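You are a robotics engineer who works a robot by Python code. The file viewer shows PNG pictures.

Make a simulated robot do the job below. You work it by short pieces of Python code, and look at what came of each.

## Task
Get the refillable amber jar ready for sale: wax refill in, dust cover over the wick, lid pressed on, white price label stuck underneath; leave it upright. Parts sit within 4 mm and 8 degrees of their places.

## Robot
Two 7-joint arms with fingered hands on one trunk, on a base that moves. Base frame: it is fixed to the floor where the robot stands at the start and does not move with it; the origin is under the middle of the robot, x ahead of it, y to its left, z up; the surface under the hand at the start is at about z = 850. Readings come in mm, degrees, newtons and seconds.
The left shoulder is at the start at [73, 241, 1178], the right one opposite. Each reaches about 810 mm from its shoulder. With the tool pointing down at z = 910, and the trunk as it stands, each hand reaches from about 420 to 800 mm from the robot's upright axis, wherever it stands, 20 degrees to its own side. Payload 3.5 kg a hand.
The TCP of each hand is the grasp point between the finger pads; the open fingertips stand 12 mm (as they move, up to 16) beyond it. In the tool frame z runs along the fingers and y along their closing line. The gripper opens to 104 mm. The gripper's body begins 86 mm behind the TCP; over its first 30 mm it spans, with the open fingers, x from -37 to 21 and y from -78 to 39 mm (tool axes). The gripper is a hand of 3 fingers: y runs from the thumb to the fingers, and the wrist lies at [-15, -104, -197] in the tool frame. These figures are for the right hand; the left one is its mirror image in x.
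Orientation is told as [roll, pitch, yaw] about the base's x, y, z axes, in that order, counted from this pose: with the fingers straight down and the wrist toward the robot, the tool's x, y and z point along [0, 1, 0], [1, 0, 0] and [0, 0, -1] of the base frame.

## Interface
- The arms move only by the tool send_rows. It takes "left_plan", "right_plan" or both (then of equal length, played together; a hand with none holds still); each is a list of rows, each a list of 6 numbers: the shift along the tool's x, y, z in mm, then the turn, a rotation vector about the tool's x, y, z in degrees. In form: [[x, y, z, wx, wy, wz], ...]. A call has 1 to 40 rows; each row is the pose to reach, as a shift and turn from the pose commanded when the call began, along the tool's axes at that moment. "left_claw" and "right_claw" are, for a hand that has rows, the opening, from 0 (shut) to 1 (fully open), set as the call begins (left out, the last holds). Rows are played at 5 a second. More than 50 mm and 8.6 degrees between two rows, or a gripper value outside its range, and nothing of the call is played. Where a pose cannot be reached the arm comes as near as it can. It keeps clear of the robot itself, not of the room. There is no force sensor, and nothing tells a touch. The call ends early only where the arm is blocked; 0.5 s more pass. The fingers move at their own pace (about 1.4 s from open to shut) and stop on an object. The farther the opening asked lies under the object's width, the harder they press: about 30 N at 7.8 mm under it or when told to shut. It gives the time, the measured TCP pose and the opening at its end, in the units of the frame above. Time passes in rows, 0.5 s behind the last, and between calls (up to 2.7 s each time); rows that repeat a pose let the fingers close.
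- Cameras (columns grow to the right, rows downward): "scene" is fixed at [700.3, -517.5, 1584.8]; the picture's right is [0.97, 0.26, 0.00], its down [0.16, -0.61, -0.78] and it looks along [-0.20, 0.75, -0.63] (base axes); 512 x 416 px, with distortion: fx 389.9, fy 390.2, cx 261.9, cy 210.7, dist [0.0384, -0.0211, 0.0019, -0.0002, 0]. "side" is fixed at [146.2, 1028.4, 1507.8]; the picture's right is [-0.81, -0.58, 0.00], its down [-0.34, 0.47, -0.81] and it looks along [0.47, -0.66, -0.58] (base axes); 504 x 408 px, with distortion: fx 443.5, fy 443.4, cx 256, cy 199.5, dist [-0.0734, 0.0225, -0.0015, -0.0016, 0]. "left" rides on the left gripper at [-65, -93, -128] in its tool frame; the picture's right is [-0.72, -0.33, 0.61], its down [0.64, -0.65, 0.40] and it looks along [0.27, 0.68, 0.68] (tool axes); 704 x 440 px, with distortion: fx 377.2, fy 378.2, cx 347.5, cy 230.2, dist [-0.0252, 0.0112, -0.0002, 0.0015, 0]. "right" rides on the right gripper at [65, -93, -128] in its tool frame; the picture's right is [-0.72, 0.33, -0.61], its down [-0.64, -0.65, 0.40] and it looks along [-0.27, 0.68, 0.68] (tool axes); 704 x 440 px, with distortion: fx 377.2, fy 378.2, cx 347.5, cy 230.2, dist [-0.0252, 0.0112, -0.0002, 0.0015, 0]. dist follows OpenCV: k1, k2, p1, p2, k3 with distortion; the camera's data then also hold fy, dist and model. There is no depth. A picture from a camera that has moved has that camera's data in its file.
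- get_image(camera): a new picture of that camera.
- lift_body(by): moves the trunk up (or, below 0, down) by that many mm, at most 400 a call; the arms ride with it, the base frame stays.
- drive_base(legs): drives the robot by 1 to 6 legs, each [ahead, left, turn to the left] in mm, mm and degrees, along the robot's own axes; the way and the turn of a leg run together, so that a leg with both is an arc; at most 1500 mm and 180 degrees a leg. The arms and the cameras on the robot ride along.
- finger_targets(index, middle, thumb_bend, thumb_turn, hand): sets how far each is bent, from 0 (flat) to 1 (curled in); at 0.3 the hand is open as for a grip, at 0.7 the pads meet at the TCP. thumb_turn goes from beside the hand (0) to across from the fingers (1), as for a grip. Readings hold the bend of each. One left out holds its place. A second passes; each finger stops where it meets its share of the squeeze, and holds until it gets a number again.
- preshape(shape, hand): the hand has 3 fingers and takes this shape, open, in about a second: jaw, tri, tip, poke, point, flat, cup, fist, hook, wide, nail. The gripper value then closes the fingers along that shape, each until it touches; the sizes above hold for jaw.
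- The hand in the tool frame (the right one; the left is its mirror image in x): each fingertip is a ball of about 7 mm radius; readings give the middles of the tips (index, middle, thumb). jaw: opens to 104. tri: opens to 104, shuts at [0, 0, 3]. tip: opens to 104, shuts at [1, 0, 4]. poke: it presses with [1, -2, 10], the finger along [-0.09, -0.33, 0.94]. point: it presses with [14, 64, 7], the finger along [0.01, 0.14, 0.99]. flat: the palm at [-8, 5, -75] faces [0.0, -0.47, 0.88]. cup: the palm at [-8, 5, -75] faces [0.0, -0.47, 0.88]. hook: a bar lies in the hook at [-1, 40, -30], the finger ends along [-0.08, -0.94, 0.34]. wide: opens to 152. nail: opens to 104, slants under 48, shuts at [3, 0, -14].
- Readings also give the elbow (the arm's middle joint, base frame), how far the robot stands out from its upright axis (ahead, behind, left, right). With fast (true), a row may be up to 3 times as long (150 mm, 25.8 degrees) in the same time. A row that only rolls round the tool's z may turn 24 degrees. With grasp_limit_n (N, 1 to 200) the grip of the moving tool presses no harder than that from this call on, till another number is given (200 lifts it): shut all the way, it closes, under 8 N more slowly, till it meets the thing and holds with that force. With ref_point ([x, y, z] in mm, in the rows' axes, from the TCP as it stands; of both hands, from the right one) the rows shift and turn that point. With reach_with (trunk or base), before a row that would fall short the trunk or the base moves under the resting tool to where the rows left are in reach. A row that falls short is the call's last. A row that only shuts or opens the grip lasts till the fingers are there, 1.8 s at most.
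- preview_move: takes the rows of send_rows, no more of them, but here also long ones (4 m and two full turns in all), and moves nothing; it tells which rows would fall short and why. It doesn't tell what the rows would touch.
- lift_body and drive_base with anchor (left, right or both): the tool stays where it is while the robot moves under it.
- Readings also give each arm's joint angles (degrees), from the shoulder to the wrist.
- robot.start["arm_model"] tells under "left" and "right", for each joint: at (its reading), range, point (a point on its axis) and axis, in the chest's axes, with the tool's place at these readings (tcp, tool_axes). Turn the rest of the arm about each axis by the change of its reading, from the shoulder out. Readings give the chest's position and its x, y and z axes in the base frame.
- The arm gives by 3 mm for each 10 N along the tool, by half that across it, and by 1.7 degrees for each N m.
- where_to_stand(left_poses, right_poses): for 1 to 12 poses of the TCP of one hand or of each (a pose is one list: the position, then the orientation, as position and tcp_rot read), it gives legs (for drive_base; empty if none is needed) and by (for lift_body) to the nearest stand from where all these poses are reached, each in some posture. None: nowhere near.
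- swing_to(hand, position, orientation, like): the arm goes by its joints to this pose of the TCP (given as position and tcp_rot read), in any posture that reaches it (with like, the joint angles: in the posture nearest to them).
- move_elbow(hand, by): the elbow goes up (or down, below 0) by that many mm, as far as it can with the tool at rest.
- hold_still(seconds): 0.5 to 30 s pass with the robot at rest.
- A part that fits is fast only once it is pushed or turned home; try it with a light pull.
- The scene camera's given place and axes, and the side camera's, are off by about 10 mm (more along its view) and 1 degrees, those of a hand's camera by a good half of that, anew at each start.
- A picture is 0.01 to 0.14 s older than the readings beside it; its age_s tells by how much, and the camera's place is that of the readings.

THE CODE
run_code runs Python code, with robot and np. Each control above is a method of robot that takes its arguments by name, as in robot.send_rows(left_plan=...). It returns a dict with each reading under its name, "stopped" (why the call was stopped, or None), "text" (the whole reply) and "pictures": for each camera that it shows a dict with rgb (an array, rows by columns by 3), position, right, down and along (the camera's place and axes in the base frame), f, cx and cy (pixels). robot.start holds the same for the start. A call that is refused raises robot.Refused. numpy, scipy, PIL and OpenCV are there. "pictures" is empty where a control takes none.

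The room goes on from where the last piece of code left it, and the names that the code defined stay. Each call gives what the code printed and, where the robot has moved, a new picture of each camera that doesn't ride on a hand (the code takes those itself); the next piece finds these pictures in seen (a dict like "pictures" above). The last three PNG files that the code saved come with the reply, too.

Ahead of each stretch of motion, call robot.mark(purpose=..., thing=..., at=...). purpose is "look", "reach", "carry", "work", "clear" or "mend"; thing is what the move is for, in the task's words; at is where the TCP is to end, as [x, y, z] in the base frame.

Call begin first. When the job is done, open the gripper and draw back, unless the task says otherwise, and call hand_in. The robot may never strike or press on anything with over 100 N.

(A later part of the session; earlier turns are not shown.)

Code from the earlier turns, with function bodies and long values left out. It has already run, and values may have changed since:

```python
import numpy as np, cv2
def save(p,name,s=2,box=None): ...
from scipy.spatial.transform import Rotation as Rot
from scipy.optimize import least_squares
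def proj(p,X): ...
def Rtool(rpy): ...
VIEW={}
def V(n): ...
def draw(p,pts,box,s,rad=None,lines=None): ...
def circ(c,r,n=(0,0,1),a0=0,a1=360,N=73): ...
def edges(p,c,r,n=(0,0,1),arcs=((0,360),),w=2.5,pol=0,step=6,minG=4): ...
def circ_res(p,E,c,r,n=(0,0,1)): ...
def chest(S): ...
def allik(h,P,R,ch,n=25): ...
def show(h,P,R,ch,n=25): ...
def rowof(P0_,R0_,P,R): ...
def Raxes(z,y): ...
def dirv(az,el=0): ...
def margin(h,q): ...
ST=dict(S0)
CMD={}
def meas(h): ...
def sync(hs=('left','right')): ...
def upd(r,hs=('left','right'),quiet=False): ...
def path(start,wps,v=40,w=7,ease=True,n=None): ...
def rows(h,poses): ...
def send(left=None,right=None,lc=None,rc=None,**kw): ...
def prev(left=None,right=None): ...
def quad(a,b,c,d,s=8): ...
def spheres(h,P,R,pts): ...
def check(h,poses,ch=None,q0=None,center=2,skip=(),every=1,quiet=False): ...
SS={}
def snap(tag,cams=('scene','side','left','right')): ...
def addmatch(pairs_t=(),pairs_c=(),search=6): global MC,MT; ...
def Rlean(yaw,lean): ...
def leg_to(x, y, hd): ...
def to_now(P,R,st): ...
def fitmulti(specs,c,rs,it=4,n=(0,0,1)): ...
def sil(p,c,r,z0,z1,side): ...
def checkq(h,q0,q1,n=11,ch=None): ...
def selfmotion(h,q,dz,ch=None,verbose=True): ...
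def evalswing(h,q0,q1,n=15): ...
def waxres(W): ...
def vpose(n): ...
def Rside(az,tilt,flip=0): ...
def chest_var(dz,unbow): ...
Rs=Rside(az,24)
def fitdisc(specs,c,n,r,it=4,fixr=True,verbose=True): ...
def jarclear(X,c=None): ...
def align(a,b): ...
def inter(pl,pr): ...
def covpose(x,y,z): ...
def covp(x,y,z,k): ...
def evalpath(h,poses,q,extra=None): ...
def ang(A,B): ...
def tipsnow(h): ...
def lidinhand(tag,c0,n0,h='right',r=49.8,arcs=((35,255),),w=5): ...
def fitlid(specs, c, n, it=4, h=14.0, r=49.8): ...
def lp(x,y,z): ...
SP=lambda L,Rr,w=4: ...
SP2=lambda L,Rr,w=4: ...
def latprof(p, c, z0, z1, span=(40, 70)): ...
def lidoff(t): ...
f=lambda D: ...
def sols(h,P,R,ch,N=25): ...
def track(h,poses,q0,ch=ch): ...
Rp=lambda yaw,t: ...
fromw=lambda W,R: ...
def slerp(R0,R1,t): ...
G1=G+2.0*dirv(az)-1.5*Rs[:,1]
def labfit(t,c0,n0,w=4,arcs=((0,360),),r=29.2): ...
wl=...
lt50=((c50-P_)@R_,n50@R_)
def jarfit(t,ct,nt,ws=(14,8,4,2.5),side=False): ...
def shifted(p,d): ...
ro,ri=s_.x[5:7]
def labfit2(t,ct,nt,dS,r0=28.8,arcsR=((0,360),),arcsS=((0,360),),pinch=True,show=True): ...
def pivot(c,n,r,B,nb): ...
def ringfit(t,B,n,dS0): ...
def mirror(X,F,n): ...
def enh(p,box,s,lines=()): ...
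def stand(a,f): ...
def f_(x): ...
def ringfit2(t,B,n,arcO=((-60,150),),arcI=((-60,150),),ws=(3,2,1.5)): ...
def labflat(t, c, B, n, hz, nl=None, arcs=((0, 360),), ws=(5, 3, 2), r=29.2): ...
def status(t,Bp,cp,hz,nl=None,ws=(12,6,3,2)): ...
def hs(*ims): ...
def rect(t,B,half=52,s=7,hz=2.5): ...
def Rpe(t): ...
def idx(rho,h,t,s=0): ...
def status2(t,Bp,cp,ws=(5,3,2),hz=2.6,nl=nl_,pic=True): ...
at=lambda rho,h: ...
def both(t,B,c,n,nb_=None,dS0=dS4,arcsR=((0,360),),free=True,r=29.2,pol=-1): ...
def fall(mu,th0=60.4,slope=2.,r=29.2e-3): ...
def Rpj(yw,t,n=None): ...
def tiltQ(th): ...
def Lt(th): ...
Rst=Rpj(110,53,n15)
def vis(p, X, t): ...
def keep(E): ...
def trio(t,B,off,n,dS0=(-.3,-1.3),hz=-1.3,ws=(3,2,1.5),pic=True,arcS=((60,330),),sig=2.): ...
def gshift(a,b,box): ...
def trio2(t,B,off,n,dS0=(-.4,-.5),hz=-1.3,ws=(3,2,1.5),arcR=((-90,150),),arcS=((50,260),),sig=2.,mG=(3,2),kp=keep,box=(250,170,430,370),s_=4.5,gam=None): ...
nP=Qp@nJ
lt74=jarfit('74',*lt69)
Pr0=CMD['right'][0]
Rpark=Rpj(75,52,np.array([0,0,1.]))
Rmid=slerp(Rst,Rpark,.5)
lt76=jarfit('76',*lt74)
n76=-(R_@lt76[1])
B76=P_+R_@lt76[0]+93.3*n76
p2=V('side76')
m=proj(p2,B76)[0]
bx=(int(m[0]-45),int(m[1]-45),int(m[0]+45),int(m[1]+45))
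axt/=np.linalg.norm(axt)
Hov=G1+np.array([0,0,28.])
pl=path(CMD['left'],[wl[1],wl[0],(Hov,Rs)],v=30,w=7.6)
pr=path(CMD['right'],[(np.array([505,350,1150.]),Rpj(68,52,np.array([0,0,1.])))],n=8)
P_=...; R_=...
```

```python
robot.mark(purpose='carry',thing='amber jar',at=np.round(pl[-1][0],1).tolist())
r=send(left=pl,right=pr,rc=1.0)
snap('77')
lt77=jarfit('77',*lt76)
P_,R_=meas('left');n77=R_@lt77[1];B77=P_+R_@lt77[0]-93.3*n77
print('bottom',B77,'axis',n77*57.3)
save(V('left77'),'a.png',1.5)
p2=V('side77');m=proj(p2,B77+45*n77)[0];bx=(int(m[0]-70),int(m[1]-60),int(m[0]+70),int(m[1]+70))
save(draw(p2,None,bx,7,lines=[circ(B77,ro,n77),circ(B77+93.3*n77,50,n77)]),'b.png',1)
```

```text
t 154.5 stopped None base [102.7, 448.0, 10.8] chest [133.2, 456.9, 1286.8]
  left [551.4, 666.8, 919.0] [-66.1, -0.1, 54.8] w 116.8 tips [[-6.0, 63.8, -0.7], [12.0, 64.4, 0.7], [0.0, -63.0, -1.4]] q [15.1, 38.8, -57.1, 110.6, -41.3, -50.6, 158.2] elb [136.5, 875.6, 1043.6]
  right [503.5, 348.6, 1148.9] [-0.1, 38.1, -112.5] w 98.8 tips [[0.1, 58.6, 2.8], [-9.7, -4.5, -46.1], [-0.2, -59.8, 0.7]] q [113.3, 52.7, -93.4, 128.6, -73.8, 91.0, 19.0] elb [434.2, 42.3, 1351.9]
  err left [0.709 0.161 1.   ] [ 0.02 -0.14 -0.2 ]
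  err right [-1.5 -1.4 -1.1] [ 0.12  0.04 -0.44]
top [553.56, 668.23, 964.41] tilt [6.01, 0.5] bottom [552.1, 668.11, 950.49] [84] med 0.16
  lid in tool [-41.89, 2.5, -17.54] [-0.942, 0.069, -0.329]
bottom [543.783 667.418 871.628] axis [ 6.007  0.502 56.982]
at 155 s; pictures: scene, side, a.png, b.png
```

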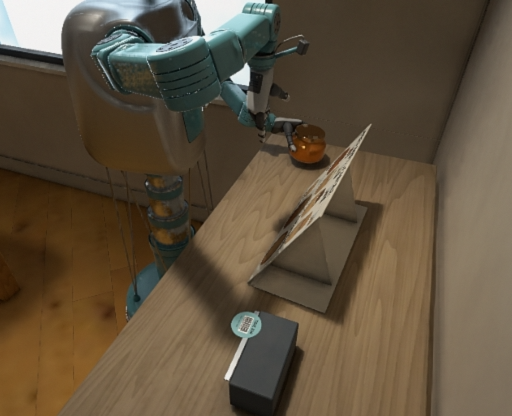

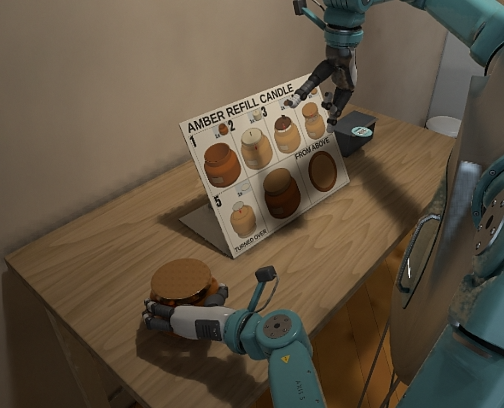

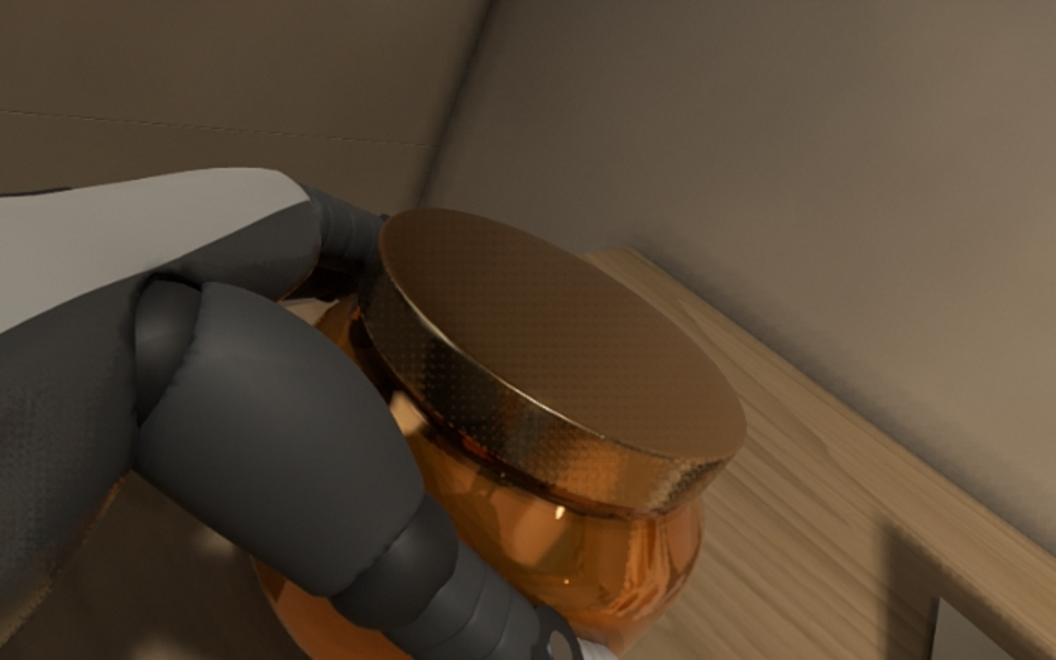

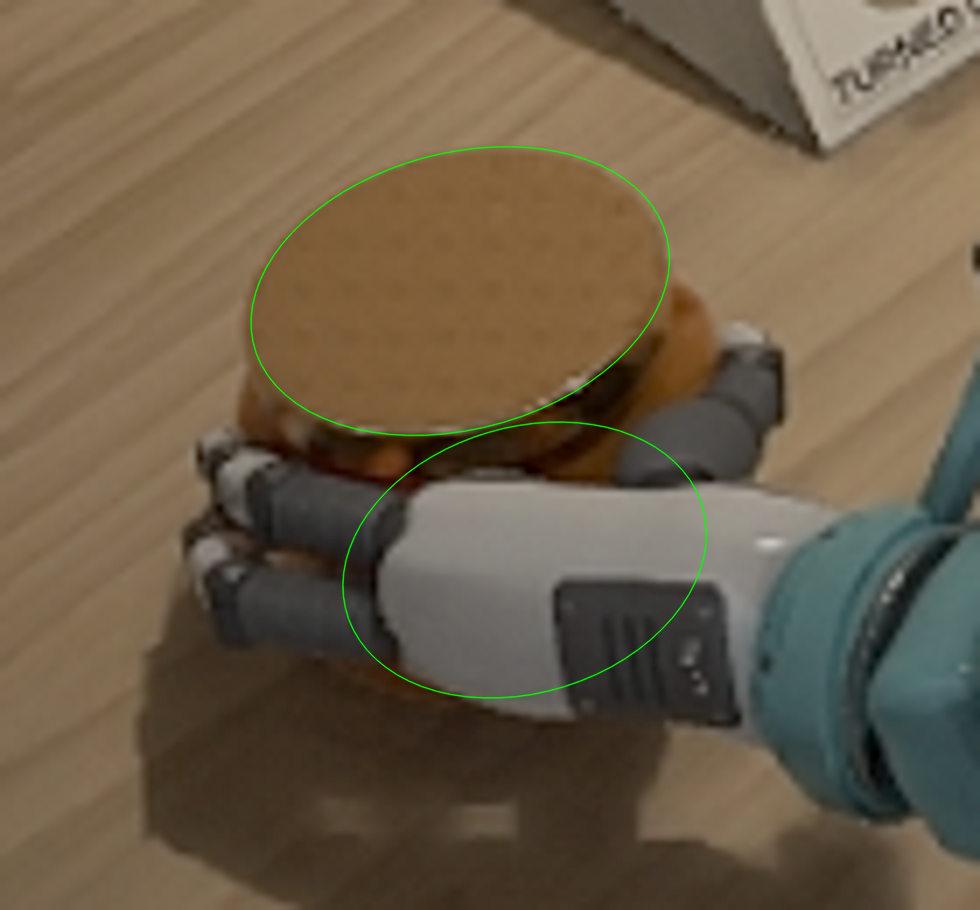

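```python
Pm,Rm=meas('left');Pc_,Rc_=CMD['left']
Qa=Rot.align_vectors([[0,0,1]],[n77])[0].as_matrix()
top=Pm+Rm@lt77[0]
tgt=np.array([548,670,943.3-1.5])
Pd=tgt-Qa@(top-Pm)-(Pm-Pc_);Rd=Qa@Rc_
print(Pd,Qa@(top-Pm))
def partQ(f): return Rot.from_rotvec(Rot.from_matrix(Qa).as_rotvec()*f).as_matrix()
pl=[(Pc_+(Pd-Pc_)*a,partQ(f)@Rc_) for a,f in ((.22,.45),(.55,.9),(.8,1),(.93,1),(1,1))]
check('left',pl,skip=('jar',))
prev(pl)
```

```text
[549.9   668.803 895.403] [-2.609  1.036 45.397]
0 [551. 667. 913.] e0 [ 12  37 -54 108 -48 -47 161] m11 elb [ 128.  865. 1034.] (49, 'fing', 'table')
1 [550. 668. 906.] e0 [  9  34 -52 104 -56 -44 166] m6 elb [ 119.  854. 1026.] (37, 'wrist', 'table')
2 [550. 668. 900.] e0 [  8  33 -50 102 -59 -42 167] m5 elb [ 114.  847. 1022.] (30, 'wrist', 'table')
3 [550. 669. 897.] e0 [  6  32 -48 102 -60 -41 167] m5 elb [ 110.  841. 1019.] (27, 'wrist', 'table')
4 [550. 669. 895.] e0 [  5  31 -46 101 -60 -39 166] m6 elb [ 106.  837. 1017.] (26, 'wrist', 'table')
every row is in reach
left fingertips at the last pose, as now bent (base frame): [[585.0, 720.0, 906.0], [584.0, 724.0, 890.0], [512.0, 618.0, 893.0]]
at 155 s; pictures: scene, side
```

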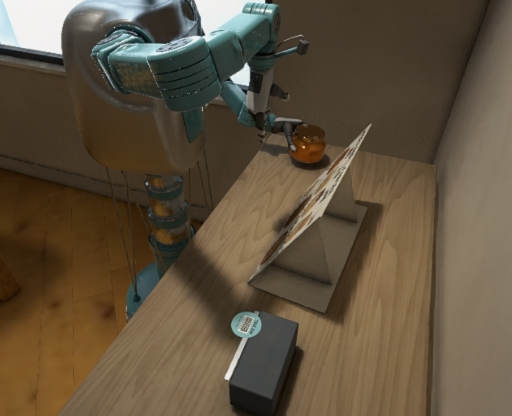

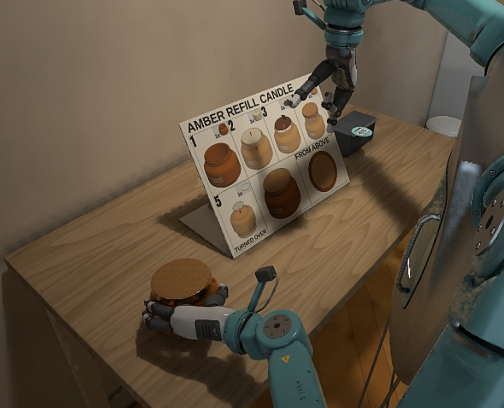

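```python
robot.mark(purpose='carry',thing='amber jar',at=np.round(Pd,1).tolist())
r=send(left=pl)
snap('78')
lt78=jarfit('78',*lt77)
P_,R_=meas('left');n78=R_@lt78[1];B78=P_+R_@lt78[0]-93.3*n78
print('bottom',B78,'axis',n78*57.3)
save(V('left78'),'a.png',1.5)
p2=V('scene78');m=proj(p2,B78+45*n78)[0];bx=(int(m[0]-45),int(m[1]-40),int(m[0]+35),int(m[1]+35))
save(hs(draw(p2,None,bx,10,lines=[circ(np.r_[B78[:2],850],ro),circ(B78+93.3*n78,50,n78)]),draw(p2,None,bx,10)),'b.png',1)
```

```text
t 155.8 stopped None base [102.7, 448.0, 10.8] chest [133.0, 456.9, 1286.9]
  left [549.9, 669.7, 896.8] [-70.7, -3.8, 54.9] w 116.2 tips [[-6.1, 63.9, -1.2], [12.0, 64.4, 0.7], [0.8, -62.6, -1.8]] q [5.1, 31.3, -46.4, 101.6, -60.4, -39.0, 166.2] elb [103.1, 839.0, 1016.5]
  err left [-0.     0.897  1.397] [-0.08 -0.01 -0.26]
top [547.12, 670.34, 941.99] tilt [-0.25, -0.11] bottom [547.18, 670.37, 927.99] [88] med 0.14
  lid in tool [-41.75, 1.92, -17.42] [-0.941, 0.062, -0.332]
bottom [547.522 670.527 848.693] axis [-0.249 -0.114 57.299]
at 156 s; pictures: scene, side, a.png, b.png
```

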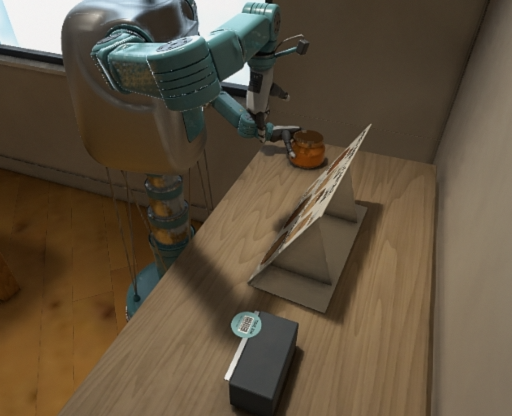

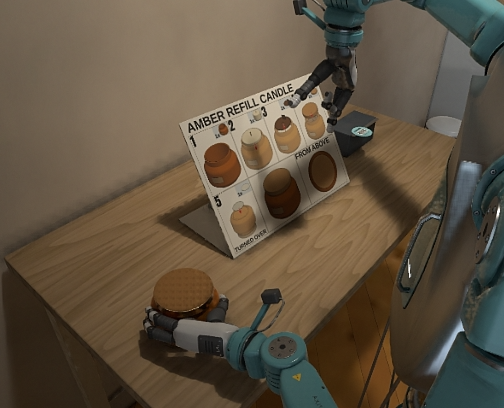

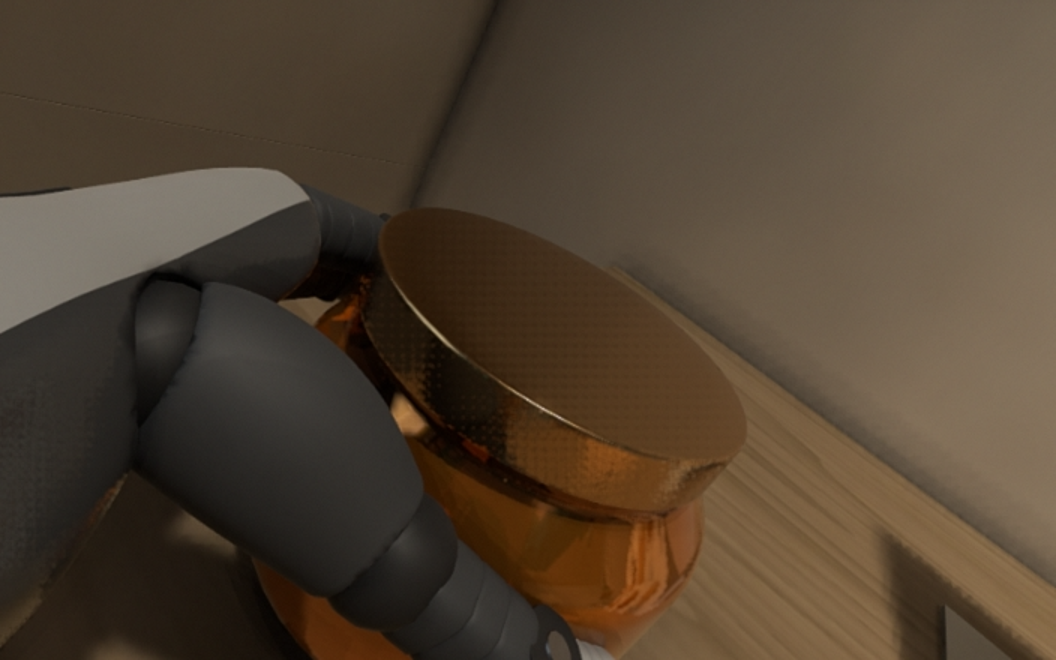

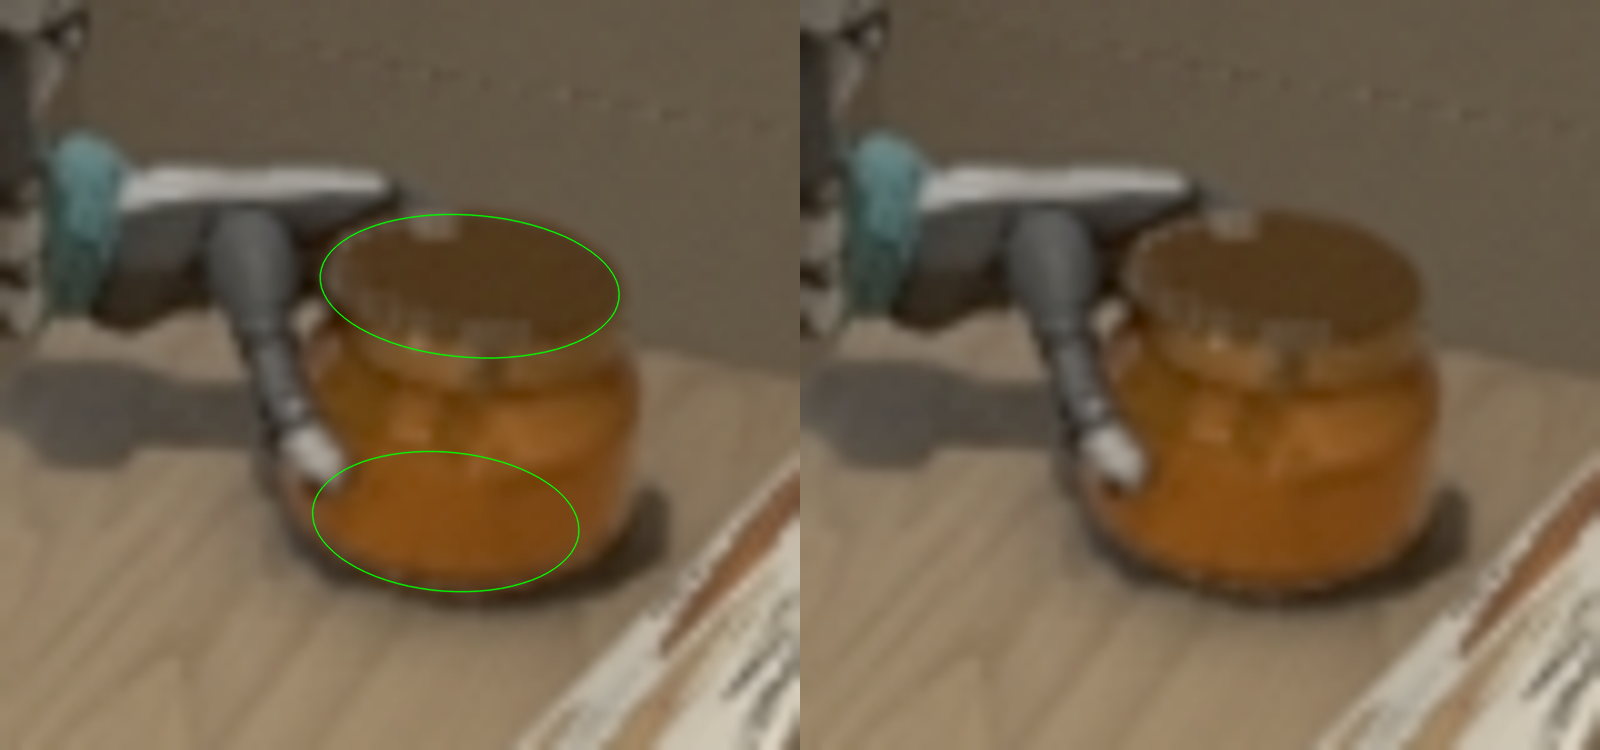

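```python
for t,lt in (('50',lt50),('78',lt78)):
    S_=SS[t];P_=np.array(S_['left_position']);R_=Rtool(S_['left_tcp_rot']);c=P_+R_@lt[0]
    print(t,'left fit top',np.round(c,1),S_['left_position'])
    if 'side'+t in VIEW:
        p=V('side'+t);cc=c.copy()
        for w in (4,2.5,1.5):
            E=edges(p,cc,50,arcs=((0,360),),w=w,step=4,minG=6)
            s=least_squares(lambda x:circ_res(p,E,np.r_[x[:2],c[2]],x[2]),np.r_[cc[:2],50],loss='cauchy',f_scale=.4);cc=np.r_[s.x[:2],c[2]]
        print('  side fit at that z',np.round(cc,1),'r %.1f'%s.x[2],len(E),'diff',np.round(cc-c,1))
```

```text
50 left fit top [546.7 673.3 943.5] [549.6, 669.0, 892.8]
  side fit at that z [548.3 674.3 943.5] r 50.1 86 diff [1.5 0.9 0. ]
78 left fit top [547.1 670.3 942. ] [549.9, 669.7, 896.8]
  side fit at that z [549.5 671.4 942. ] r 50.2 89 diff [2.4 1.1 0. ]
at 156 s; pictures: none, as the robot has not moved
```

```python
Pd,Rd=CMD['left'];zt=Rd[:,2]
wps=[(Pd-35*zt,slerp(Rd,Rs,.2)),(Pd-80*zt+np.array([0,0,10]),slerp(Rd,Rs,.7)),(Pd-115*zt+np.array([0,0,55]),Rside(-35,28))]
pl=[(Pd,Rd)]+path((Pd,Rd),wps,v=32,w=6)
for P_,R_ in pl: print(np.round(P_),'axis in tool',np.round((np.array([547.3,670.4,897])-P_)@R_,1))
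check('left',pl,skip=('jar',))
prev(pl)
```

```text
[550. 669. 895.] axis in tool [-0.5 -0.1 -3.4]
[536. 678. 900.] axis in tool [-1.3  0.  13.8]
[512. 694. 913.] axis in tool [-0.4  0.3 45.2]
[490. 709. 929.] axis in tool [ 3.3  1.  76.1]
[473. 720. 953.] axis in tool [ 13.4   1.7 104.5]
[462. 727. 978.] axis in tool [ 25.8   2.5 127.7]
[459. 729. 988.] axis in tool [ 31.2   2.7 136. ]
0 [550. 669. 895.] e0 [  4  30 -45 101 -61 -38 165] m7 elb [ 103.  832. 1015.] (26, 'wrist', 'table')
1 [536. 678. 900.] e0 [  1  32 -43 105 -59 -38 163] m9 elb [  88.  840. 1019.] (32, 'wrist', 'table')
2 [512. 694. 913.] e0 [ -4  37 -40 112 -55 -38 160] m12 elb [  65.  858. 1032.] (49, 'fing', 'table')
3 [490. 709. 929.] e0 [ -8  42 -37 119 -49 -40 157] m15 elb [  46.  878. 1050.] (65, 'fing', 'table')
4 [473. 720. 953.] e0 [-11  48 -34 127 -41 -44 151] m17 elb [  36.  899. 1072.] (90, 'fing', 'table')
5 [462. 727. 978.] e0 [-12  52 -32 135 -34 -49 147] m9 elb [  34.  917. 1090.] (115, 'fing', 'table')
6 [459. 729. 988.] e0 [-12  54 -30 137 -30 -51 144] m7 elb [  34.  921. 1096.] (126, 'fing', 'table')
every row is in reach
left fingertips at the last pose, as now bent (base frame): [[496.0, 780.0, 996.0], [491.0, 785.0, 979.0], [421.0, 678.0, 990.0]]
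at 156 s; pictures: scene, side
```

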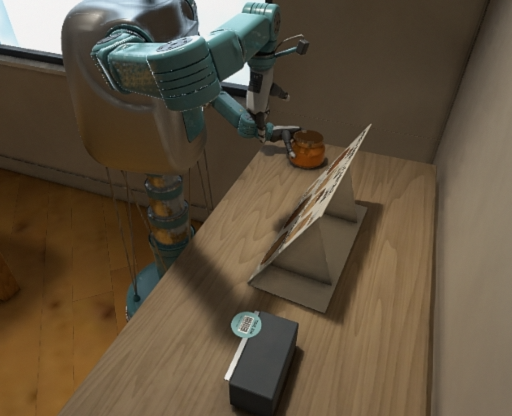

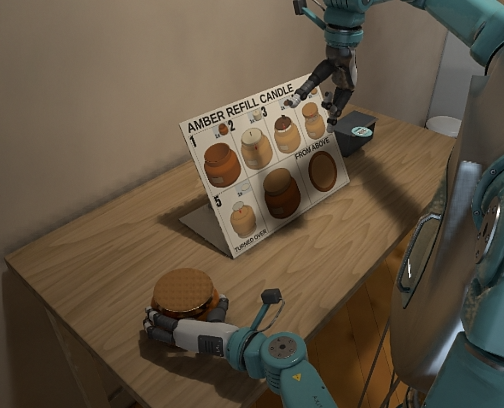

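```python
robot.mark(purpose='clear',thing='amber jar',at=np.round(pl[-1][0],1).tolist())
r=send(left=[(Pd,Rd)]+pl,lc=1.0)
snap('79')
import io,contextlib
c=np.array([547.2,670.4,942.5]);n=np.array([0,0,1.])
for w in (8,4,2.5): c,n=fitlid([(V('left79'),0,dict(arcs=((0,360),),w=w,step=4))],c,n)
c79,n79=c,n
save(draw(V('left79'),None,(0,0,704,440),2,lines=[circ(c,49.8,n)]),'a.png',1)
p2=V('side79');m=proj(p2,c-45*n)[0];bx=(int(m[0]-55),int(m[1]-50),int(m[0]+55),int(m[1]+50))
p3=V('scene79');m=proj(p3,c-45*n)[0];b3=(int(m[0]-33),int(m[1]-33),int(m[0]+33),int(m[1]+33))
save(hs(draw(p2,None,bx,8),draw(p3,None,b3,12)),'b.png',1)
```

```text
t 158.8 stopped None base [102.7, 448.0, 10.8] chest [132.9, 456.9, 1286.9]
  left [458.1, 728.3, 989.5] [-62.1, 0.1, 54.9] w 151.5 tips [[-5.7, 81.5, -13.7], [10.8, 82.9, -14.8], [0.1, -82.9, -15.4]] q [-14.4, 52.3, -28.0, 137.4, -29.6, -49.5, 142.2] elb [26.1, 914.5, 1096.4]
  err left [-1.285 -0.39   1.076] [-0.14 -0.02 -0.1 ]
top [546.7, 670.28, 942.81] tilt [0.2, -0.16] bottom [546.65, 670.32, 928.81] [90] med 0.21
top [546.7, 670.32, 942.8] tilt [0.19, -0.09] bottom [546.65, 670.34, 928.8] [90] med 0.19
top [546.73, 670.32, 942.78] tilt [0.19, -0.09] bottom [546.69, 670.34, 928.79] [89] med 0.19
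at 159 s; pictures: scene, side, a.png, b.png
```

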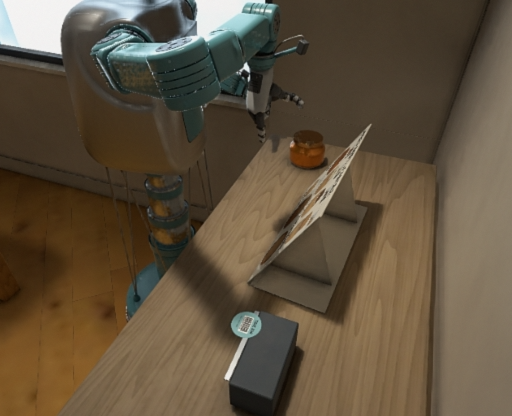

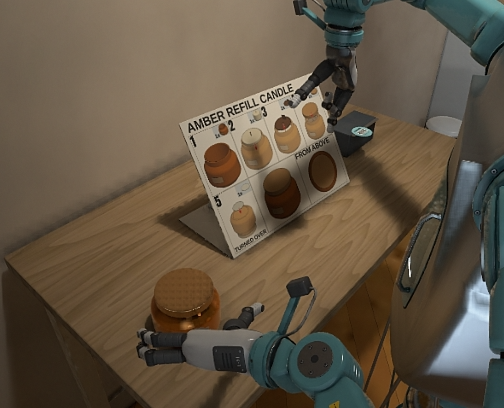

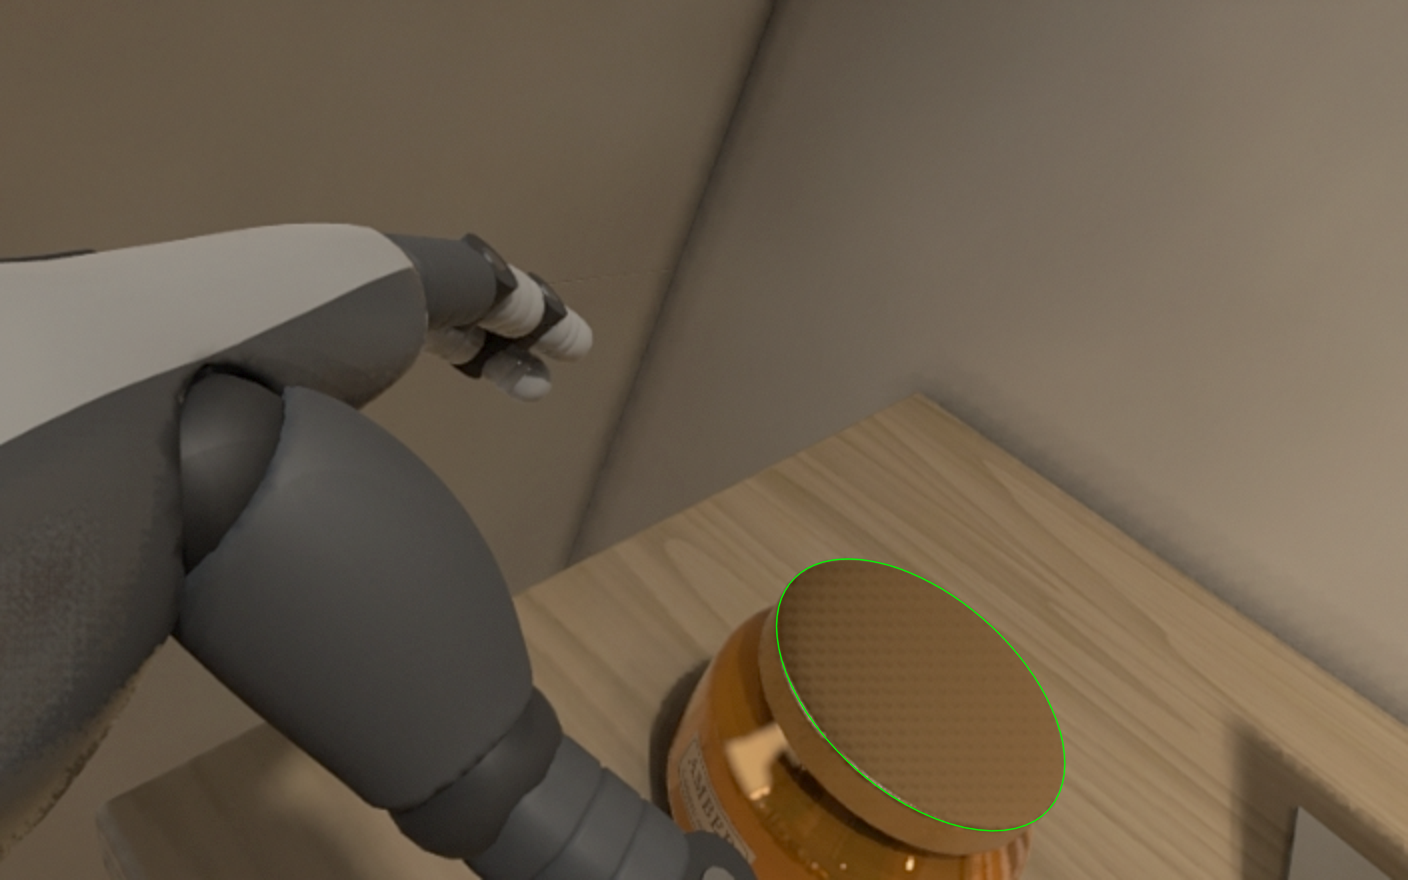

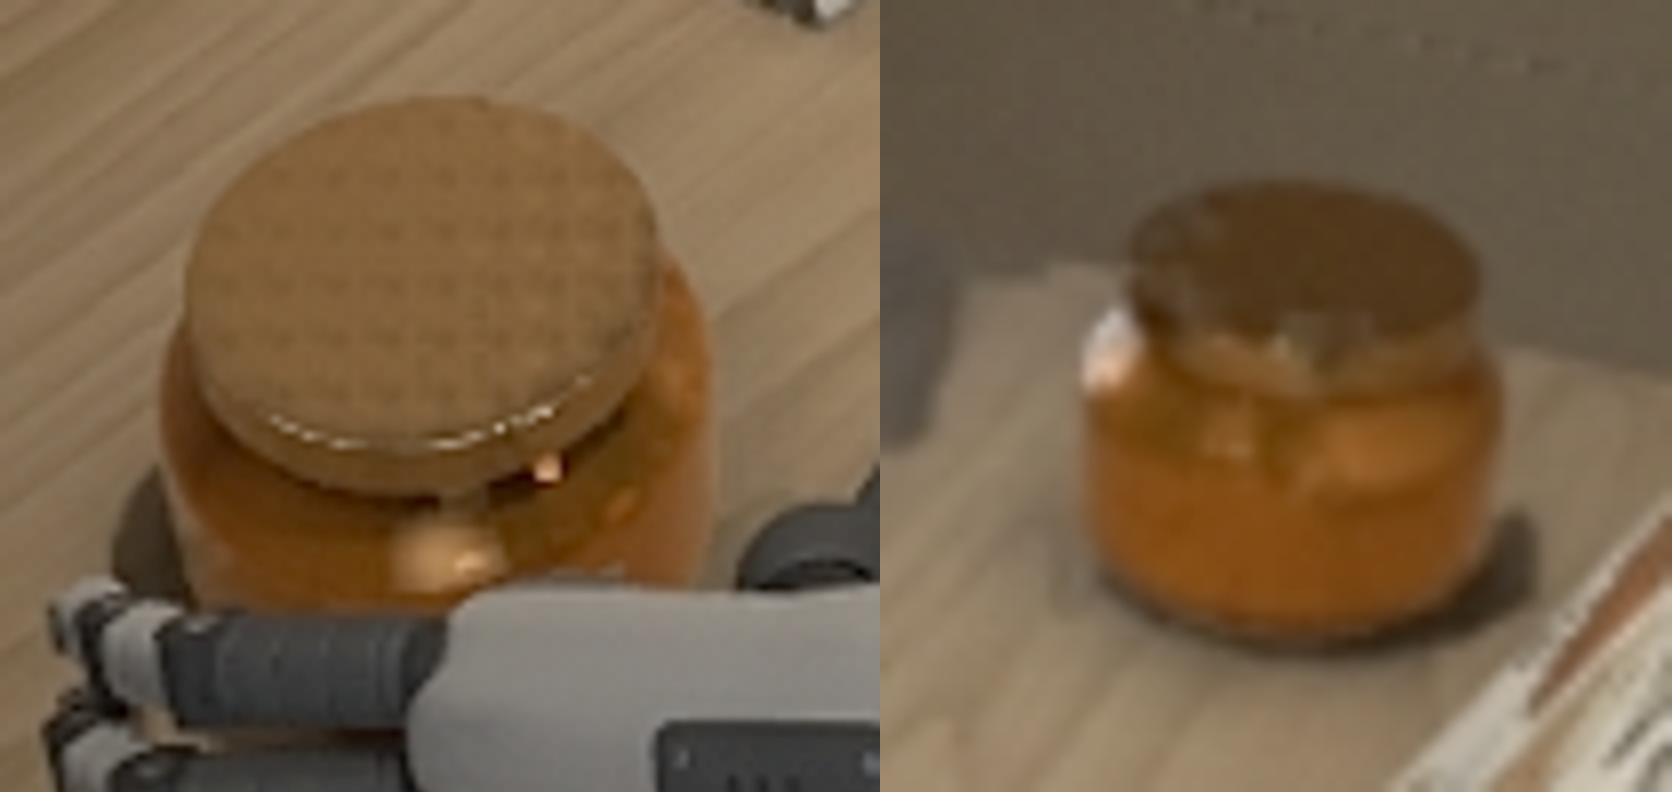

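```python
p0=robot.start['pictures']
for cam,boxes in (('scene',{'card':(255,190,345,300),'dispenser+teal':(222,305,302,412)}),('side',{'card':(185,120,280,250),'dispenser+teal':(345,108,380,156)})):
    for k,b in boxes.items(): print(cam,k,gshift(p0[cam]['rgb'],VIEW[cam+'79'][1]['rgb'],b))
save(hs(p0['scene']['rgb'],VIEW['scene79'][1]['rgb']),'a.png',1.6)
save(hs(p0['side']['rgb'],VIEW['side79'][1]['rgb']),'b.png',1.6)
for h in('left','right'):
    P_,R_=meas(h);T=P_+np.array(ST[h+'_fingertips'])@R_.T
    print(h,'opening',ST[h+'_grip_width'],'tips from jar axis',np.round(np.hypot(T[:,0]-c79[0],T[:,1]-c79[1])),'z',np.round(T[:,2]))
```

```text
scene card ([3.700000047683716, -0.11999999731779099], 0.756)
scene dispenser+teal ([0.019999999552965164, 0.11999999731779099], 0.759)
side card ([-2.0899999141693115, 0.3700000047683716], 0.882)
side dispenser+teal ([0.10999999940395355, 0.5799999833106995], 0.578)
left opening 151.5 tips from jar axis [139. 147. 147.] z [1001.  987.  997.]
right opening 98.8 tips from jar axis [368. 347. 279.] z [1111. 1188. 1185.]
at 159 s; pictures: a.png, b.png
```

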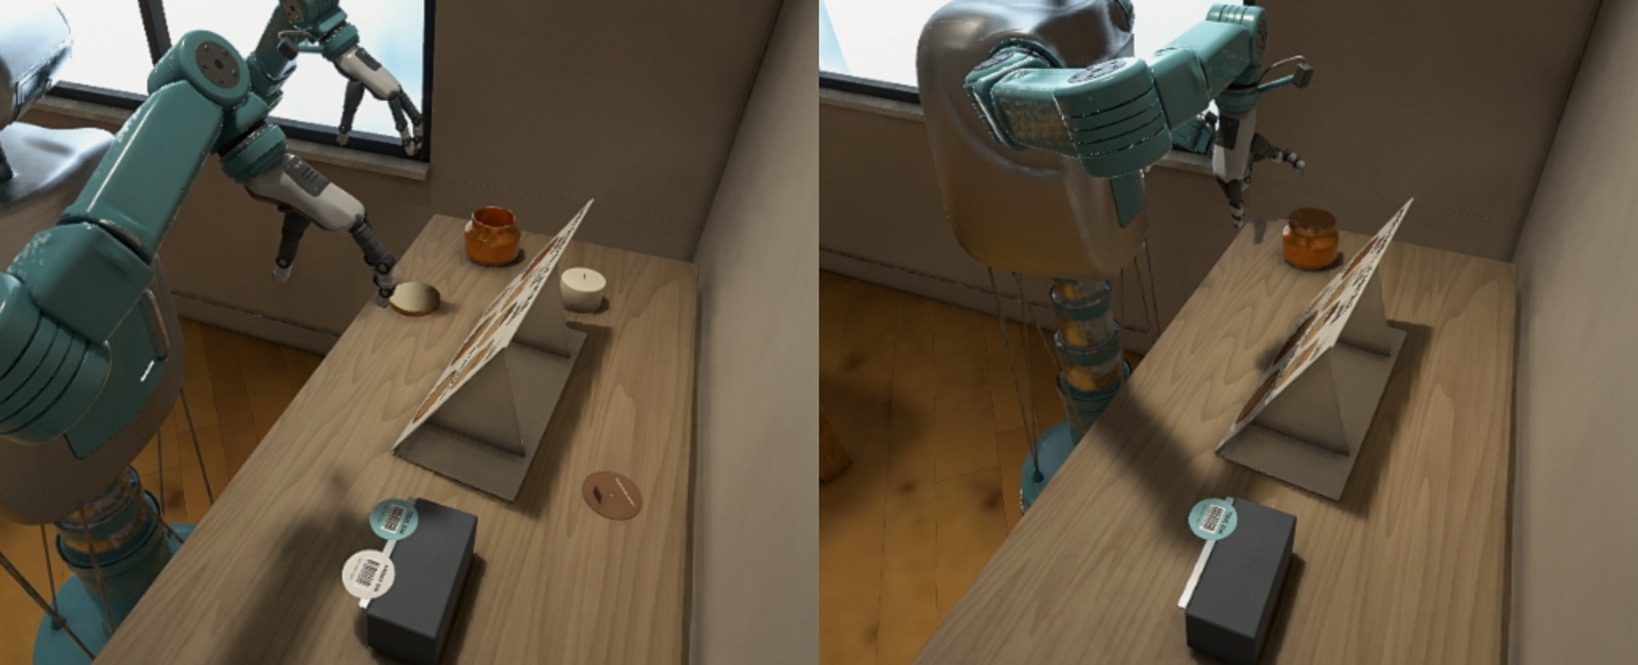

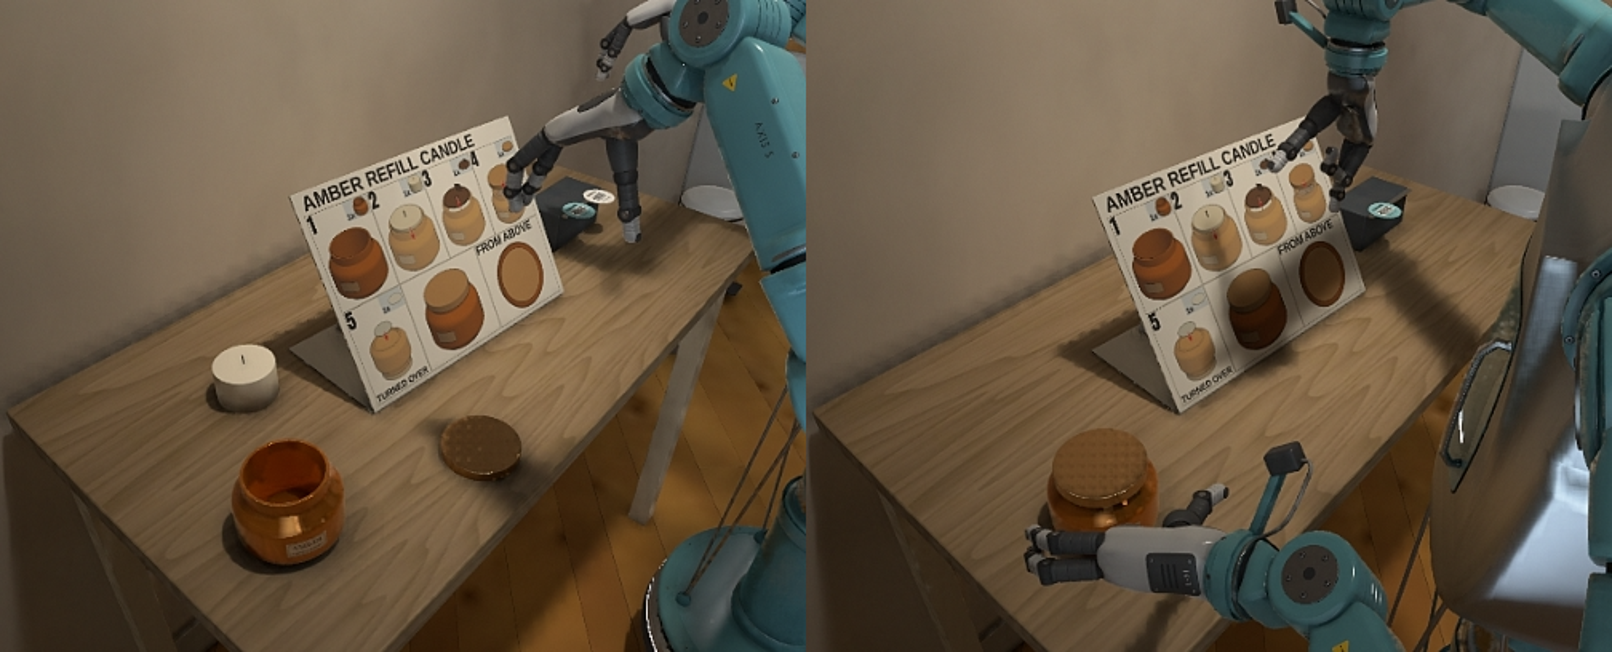

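```python
import re
keys=[k for k in VIEW if k.startswith('scene')]
ref=p0['scene']['rgb']
def tm(ref,img,c,h=9,s=10):
    g=lambda a:cv2.cvtColor(a,cv2.COLOR_RGB2GRAY).astype(np.float32)
    T=g(ref)[c[1]-h:c[1]+h+1,c[0]-h:c[0]+h+1];I=g(img)[c[1]-h-s:c[1]+h+s+1,c[0]-h-s:c[0]+h+s+1]
    M=cv2.matchTemplate(I,T,cv2.TM_CCOEFF_NORMED);j,i=np.unravel_index(M.argmax(),M.shape);return (int(i-s),int(j-s),round(float(M.max()),2))
for k in keys:
    img=VIEW[k][1]['rgb'];t=k[5:]
    print(k,SS.get(t,{}).get('time_s'),tm(ref,img,(247,283)),tm(ref,img,(322,311)),tm(ref,img,(369,128)),SS.get(t,{}).get('left_position'),SS.get(t,{}).get('right_position'))
```

```text
scene0 None (0, 0, 1.0) (0, 0, 1.0) (0, 0, 1.0) None None
scene1 1.8 (-1, 1, 0.83) (0, 0, 1.0) (0, 0, 1.0) [315.8, 542.0, 1180.0] [541.5, 180.3, 1194.1]
scene2 6.3 (10, -10, 0.43) (0, 0, 1.0) (0, 0, 1.0) [315.4, 542.0, 1180.3] [809.1, 72.9, 899.0]
scene3 8.2 (0, 0, 0.99) (0, 0, 0.97) (0, 0, 1.0) [315.4, 542.0, 1180.3] [752.9, 94.9, 865.8]
scene5 10.8 (0, 0, 0.98) (0, 0, 0.94) (0, 0, 1.0) [315.4, 541.9, 1180.3] [757.1, 50.4, 920.1]
scene6 13.4 (0, 0, 1.0) (0, 0, 1.0) (0, 0, 1.0) [478.4, 382.4, 1169.8] [524.5, -10.0, 1050.4]
scene7 16.4 (10, -9, 0.63) (0, 0, 1.0) (0, 0, 1.0) [540.2, 752.9, 1169.3] [525.2, 358.0, 1051.1]
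scene8 20.1 (10, -9, 0.63) (0, 0, 1.0) (0, 0, 1.0) [565.1, 717.9, 1061.0] [525.1, 358.0, 1051.0]
scene9 22.4 (10, -9, 0.62) (0, 0, 1.0) (4, -6, 0.53) [746.4, 559.9, 934.7] [525.2, 358.0, 1051.1]
scene11 25.9 (10, -9, 0.61) (0, 0, 1.0) (0, 0, 0.74) [750.2, 558.8, 916.9] [525.5, 357.9, 1051.0]
scene12 28.5 (10, -9, 0.64) (0, 0, 1.0) (0, 0, 1.0) [548.3, 684.5, 994.2] [525.4, 357.9, 1050.9]
scene13 30.3 (10, -9, 0.62) (0, 0, 1.0) (0, 0, 1.0) [545.9, 684.8, 954.8] [525.4, 358.0, 1051.0]
scene15 33.6 (10, -9, 0.57) (0, 0, 1.0) (0, 0, 1.0) [548.5, 684.9, 1053.6] [526.1, 359.2, 1150.3]
scene16 39.4 (0, 0, 1.0) (0, 0, 1.0) (0, 0, 1.0) [495.8, 721.5, 915.0] [534.5, 664.7, 1002.0]
scene17 40.5 (0, 0, 1.0) (0, 0, 1.0) (0, 0, 1.0) [494.2, 720.7, 916.3] [532.4, 664.5, 960.7]
scene18 42.2 (0, 0, 1.0) (0, 0, 1.0) (0, 0, 1.0) [494.1, 720.6, 916.3] [535.0, 666.6, 934.0]
scene19 43.4 (0, 0, 1.0) (0, 0, 1.0) (0, 0, 1.0) [494.1, 720.6, 916.3] [534.7, 666.6, 933.9]
scene20 44.9 (0, 0, 1.0) (0, 0, 1.0) (0, 0, 1.0) [494.1, 720.7, 916.2] [535.6, 624.9, 1004.8]
scene21 48.1 (10, -9, 0.5) (0, 0, 1.0) (0, 0, 1.0) [549.6, 681.8, 887.5] [435.7, 461.0, 886.8]
scene23 50.5 (10, -9, 0.53) (0, 0, 1.0) (0, 0, 1.0) [546.8, 677.7, 893.3] [438.3, 463.4, 862.7]
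scene24 53.4 (0, 0, 1.0) (0, 0, 1.0) (0, 0, 1.0) [546.4, 677.4, 893.4] [552.6, 680.6, 961.4]
scene25 53.4 (0, 0, 1.0) (0, 0, 1.0) (0, 0, 1.0) [546.4, 677.4, 893.4] [552.6, 680.6, 961.4]
scene26 56.7 (-10, -2, 0.5) (0, 0, 1.0) (0, 0, 1.0) [546.1, 675.5, 893.4] [431.7, 507.5, 888.7]
scene27 58.0 (-10, -2, 0.49) (0, 0, 1.0) (0, 0, 1.0) [545.9, 675.2, 893.4] [431.9, 507.5, 888.9]
scene30 61.3 (0, 0, 0.5) (0, 0, 1.0) (0, 0, 1.0) [546.0, 675.1, 893.2] [434.7, 514.7, 862.1]
scene32 63.8 (-10, -4, 0.5) (0, 0, 1.0) (0, 0, 1.0) [546.0, 675.1, 893.2] [434.4, 515.3, 870.4]
scene33 68.5 (0, 0, 1.0) (0, 0, 1.0) (0, 0, 1.0) [494.5, 545.7, 1050.5] [495.8, 471.4, 1044.1]
scene35 72.1 (0, 0, 0.99) (0, 0, 1.0) (0, 0, 1.0) [497.2, 476.5, 1042.6] [495.8, 471.0, 1044.1]
scene36 74.1 (0, 0, 0.99) (0, 0, 1.0) (0, 0, 1.0) [497.2, 476.4, 1042.6] [495.8, 471.1, 1044.1]
scene37 78.6 (0, 0, 1.0) (0, 0, 1.0) (0, 0, 1.0) [549.0, 674.6, 960.2] [492.9, 449.0, 1009.1]
scene38 79.8 (0, 0, 1.0) (0, 0, 1.0) (0, 0, 1.0) [552.5, 675.7, 942.0] [492.8, 449.2, 1009.2]
scene40 88.9 (0, 0, 1.0) (0, 0, 1.0) (0, 0, 1.0) [549.9, 679.0, 967.3] [492.8, 449.2, 1009.2]
scene42 88.9 (0, 0, 1.0) (0, 0, 1.0) (0, 0, 1.0) [549.9, 679.0, 967.3] [492.8, 449.2, 1009.2]
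scene43 93.5 (0, 0, 1.0) (0, 0, 1.0) (0, 0, 1.0) [551.4, 677.3, 955.4] [492.4, 448.8, 1009.2]
scene44 94.6 (0, 0, 1.0) (0, 0, 1.0) (0, 0, 1.0) [553.5, 676.2, 953.7] [491.5, 448.3, 1009.6]
scene45 98.6 (0, 0, 1.0) (0, 0, 1.0) (0, 0, 1.0) [547.3, 679.5, 938.0] [492.5, 448.6, 1009.0]
scene47 100.6 (0, 0, 1.0) (0, 0, 1.0) (0, 0, 1.0) [547.4, 679.8, 943.0] [492.7, 448.5, 1008.8]
scene48 101.5 (0, 0, 1.0) (0, 0, 1.0) (0, 0, 1.0) [549.0, 681.0, 952.7] [492.3, 448.6, 1009.0]
scene49 107.3 (0, 0, 1.0) (0, 0, 1.0) (0, 0, 1.0) [548.0, 669.5, 891.7] [483.6, -132.2, 925.9]
scene50 108.7 (0, 0, 1.0) (0, 0, 1.0) (0, 0, 1.0) [549.6, 669.0, 892.8] [536.8, -147.6, 927.2]
scene51 109.8 (0, 0, 1.0) (0, 0, 1.0) (0, 0, 1.0) [549.8, 668.8, 892.8] [537.5, -145.4, 924.4]
scene52 111.2 (0, 0, 1.0) (0, 0, 1.0) (0, 0, 1.0) [549.5, 668.6, 892.8] [515.5, -140.3, 937.8]
scene53 112.5 (0, 0, 1.0) (0, 0, 1.0) (0, 0, 1.0) [547.8, 667.1, 930.9] [514.0, -132.3, 974.7]
scene55 119.0 (3, 0, 0.95) (4, -1, 0.97) (1, -1, 0.97) [551.1, 549.1, 1026.2] [535.5, 534.3, 1125.5]
scene56 120.0 (3, 0, 0.95) (4, -1, 0.97) (1, -1, 0.97) [551.2, 549.1, 1026.3] [538.6, 541.2, 1098.6]
scene57 121.3 (3, 1, 0.95) (4, -1, 0.97) (1, -1, 0.97) [551.1, 549.1, 1026.6] [543.5, 548.8, 1107.1]
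scene58 122.5 (3, 0, 0.95) (4, -1, 0.97) (1, -1, 0.97) [550.9, 548.8, 1025.9] [534.9, 538.6, 1131.2]
scene59 123.3 (3, 0, 0.94) (4, -1, 0.97) (1, -1, 0.97) [551.2, 549.2, 1026.4] [530.9, 535.5, 1139.2]
scene60 124.5 (3, 1, 0.94) (4, -1, 0.97) (1, -1, 0.97) [551.2, 549.2, 1026.3] [530.9, 535.7, 1139.1]
scene61 125.7 (3, 0, 0.94) (4, -1, 0.97) (1, -1, 0.97) [551.2, 549.2, 1026.3] [531.0, 535.6, 1139.2]
scene62 128.3 (3, 0, 0.94) (4, -1, 0.97) (1, -1, 0.97) [551.2, 549.2, 1026.3] [524.0, 525.8, 1082.8]
scene63 129.8 (3, 1, 0.95) (4, -1, 0.97) (1, -1, 0.97) [551.2, 549.5, 1025.9] [532.8, 528.1, 1061.4]
scene64 130.4 (3, 1, 0.94) (4, -1, 0.97) (1, -1, 0.97) [551.2, 549.0, 1026.6] [532.7, 528.3, 1067.7]
scene65 131.2 (3, 0, 0.95) (4, -1, 0.97) (1, -1, 0.97) [551.2, 549.3, 1026.3] [522.9, 523.9, 1065.0]
scene66 132.6 (3, 1, 0.95) (4, -1, 0.97) (1, -1, 0.97) [551.2, 549.2, 1026.3] [531.5, 530.4, 1063.8]
scene67 133.5 (3, 0, 0.94) (4, -1, 0.97) (1, -1, 0.97) [551.3, 549.2, 1026.2] [538.0, 533.3, 1061.8]
scene68 136.2 (3, 1, 0.95) (4, -1, 0.96) (1, -1, 0.97) [551.3, 549.2, 1026.4] [496.1, 516.5, 1094.2]
scene69 137.8 (3, 0, 0.94) (4, -1, 0.97) (1, -1, 0.97) [551.1, 549.0, 1026.5] [511.3, 527.4, 1099.4]
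scene70 140.9 (3, 0, 0.95) (4, -1, 0.97) (1, -1, 0.97) [551.3, 548.9, 1026.3] [576.1, 581.3, 1095.8]
scene71 140.9 (3, 0, 0.95) (4, -1, 0.97) (1, -1, 0.97) [551.3, 548.9, 1026.3] [576.1, 581.3, 1095.8]
scene72 142.0 (3, 0, 0.95) (4, -1, 0.97) (1, -1, 0.97) [551.1, 549.2, 1026.1] [576.7, 580.3, 1088.1]
scene73 143.7 (3, 0, 0.95) (4, -1, 0.97) (1, -1, 0.97) [534.3, 543.9, 1044.3] [577.0, 581.8, 1087.6]
scene74 145.6 (3, 0, 0.95) (4, -1, 0.97) (1, -1, 0.97) [544.4, 548.8, 1029.2] [549.8, 567.7, 1103.3]
scene75 147.1 (3, 1, 0.95) (4, -1, 0.97) (1, -1, 0.97) [543.8, 549.2, 1027.3] [545.4, 564.3, 1087.7]
scene76 149.6 (3, 1, 0.66) (4, -1, 0.97) (1, -1, 0.97) [548.0, 565.5, 1058.4] [518.3, 449.2, 1164.2]
scene77 154.5 (2, 1, 0.81) (4, -1, 0.97) (1, -1, 0.97) [551.4, 666.8, 919.0] [503.5, 348.6, 1148.9]
scene78 155.8 (2, 1, 0.81) (4, -1, 0.97) (1, -1, 0.97) [549.9, 669.7, 896.8] [503.4, 348.5, 1149.2]
scene79 158.8 (2, 1, 0.8) (4, -1, 0.97) (1, -1, 0.97) [458.1, 728.3, 989.5] [503.3, 348.5, 1148.9]
at 159 s; pictures: none, as the robot has not moved
```

Request:
hand_in()

```text
Handed in.
```

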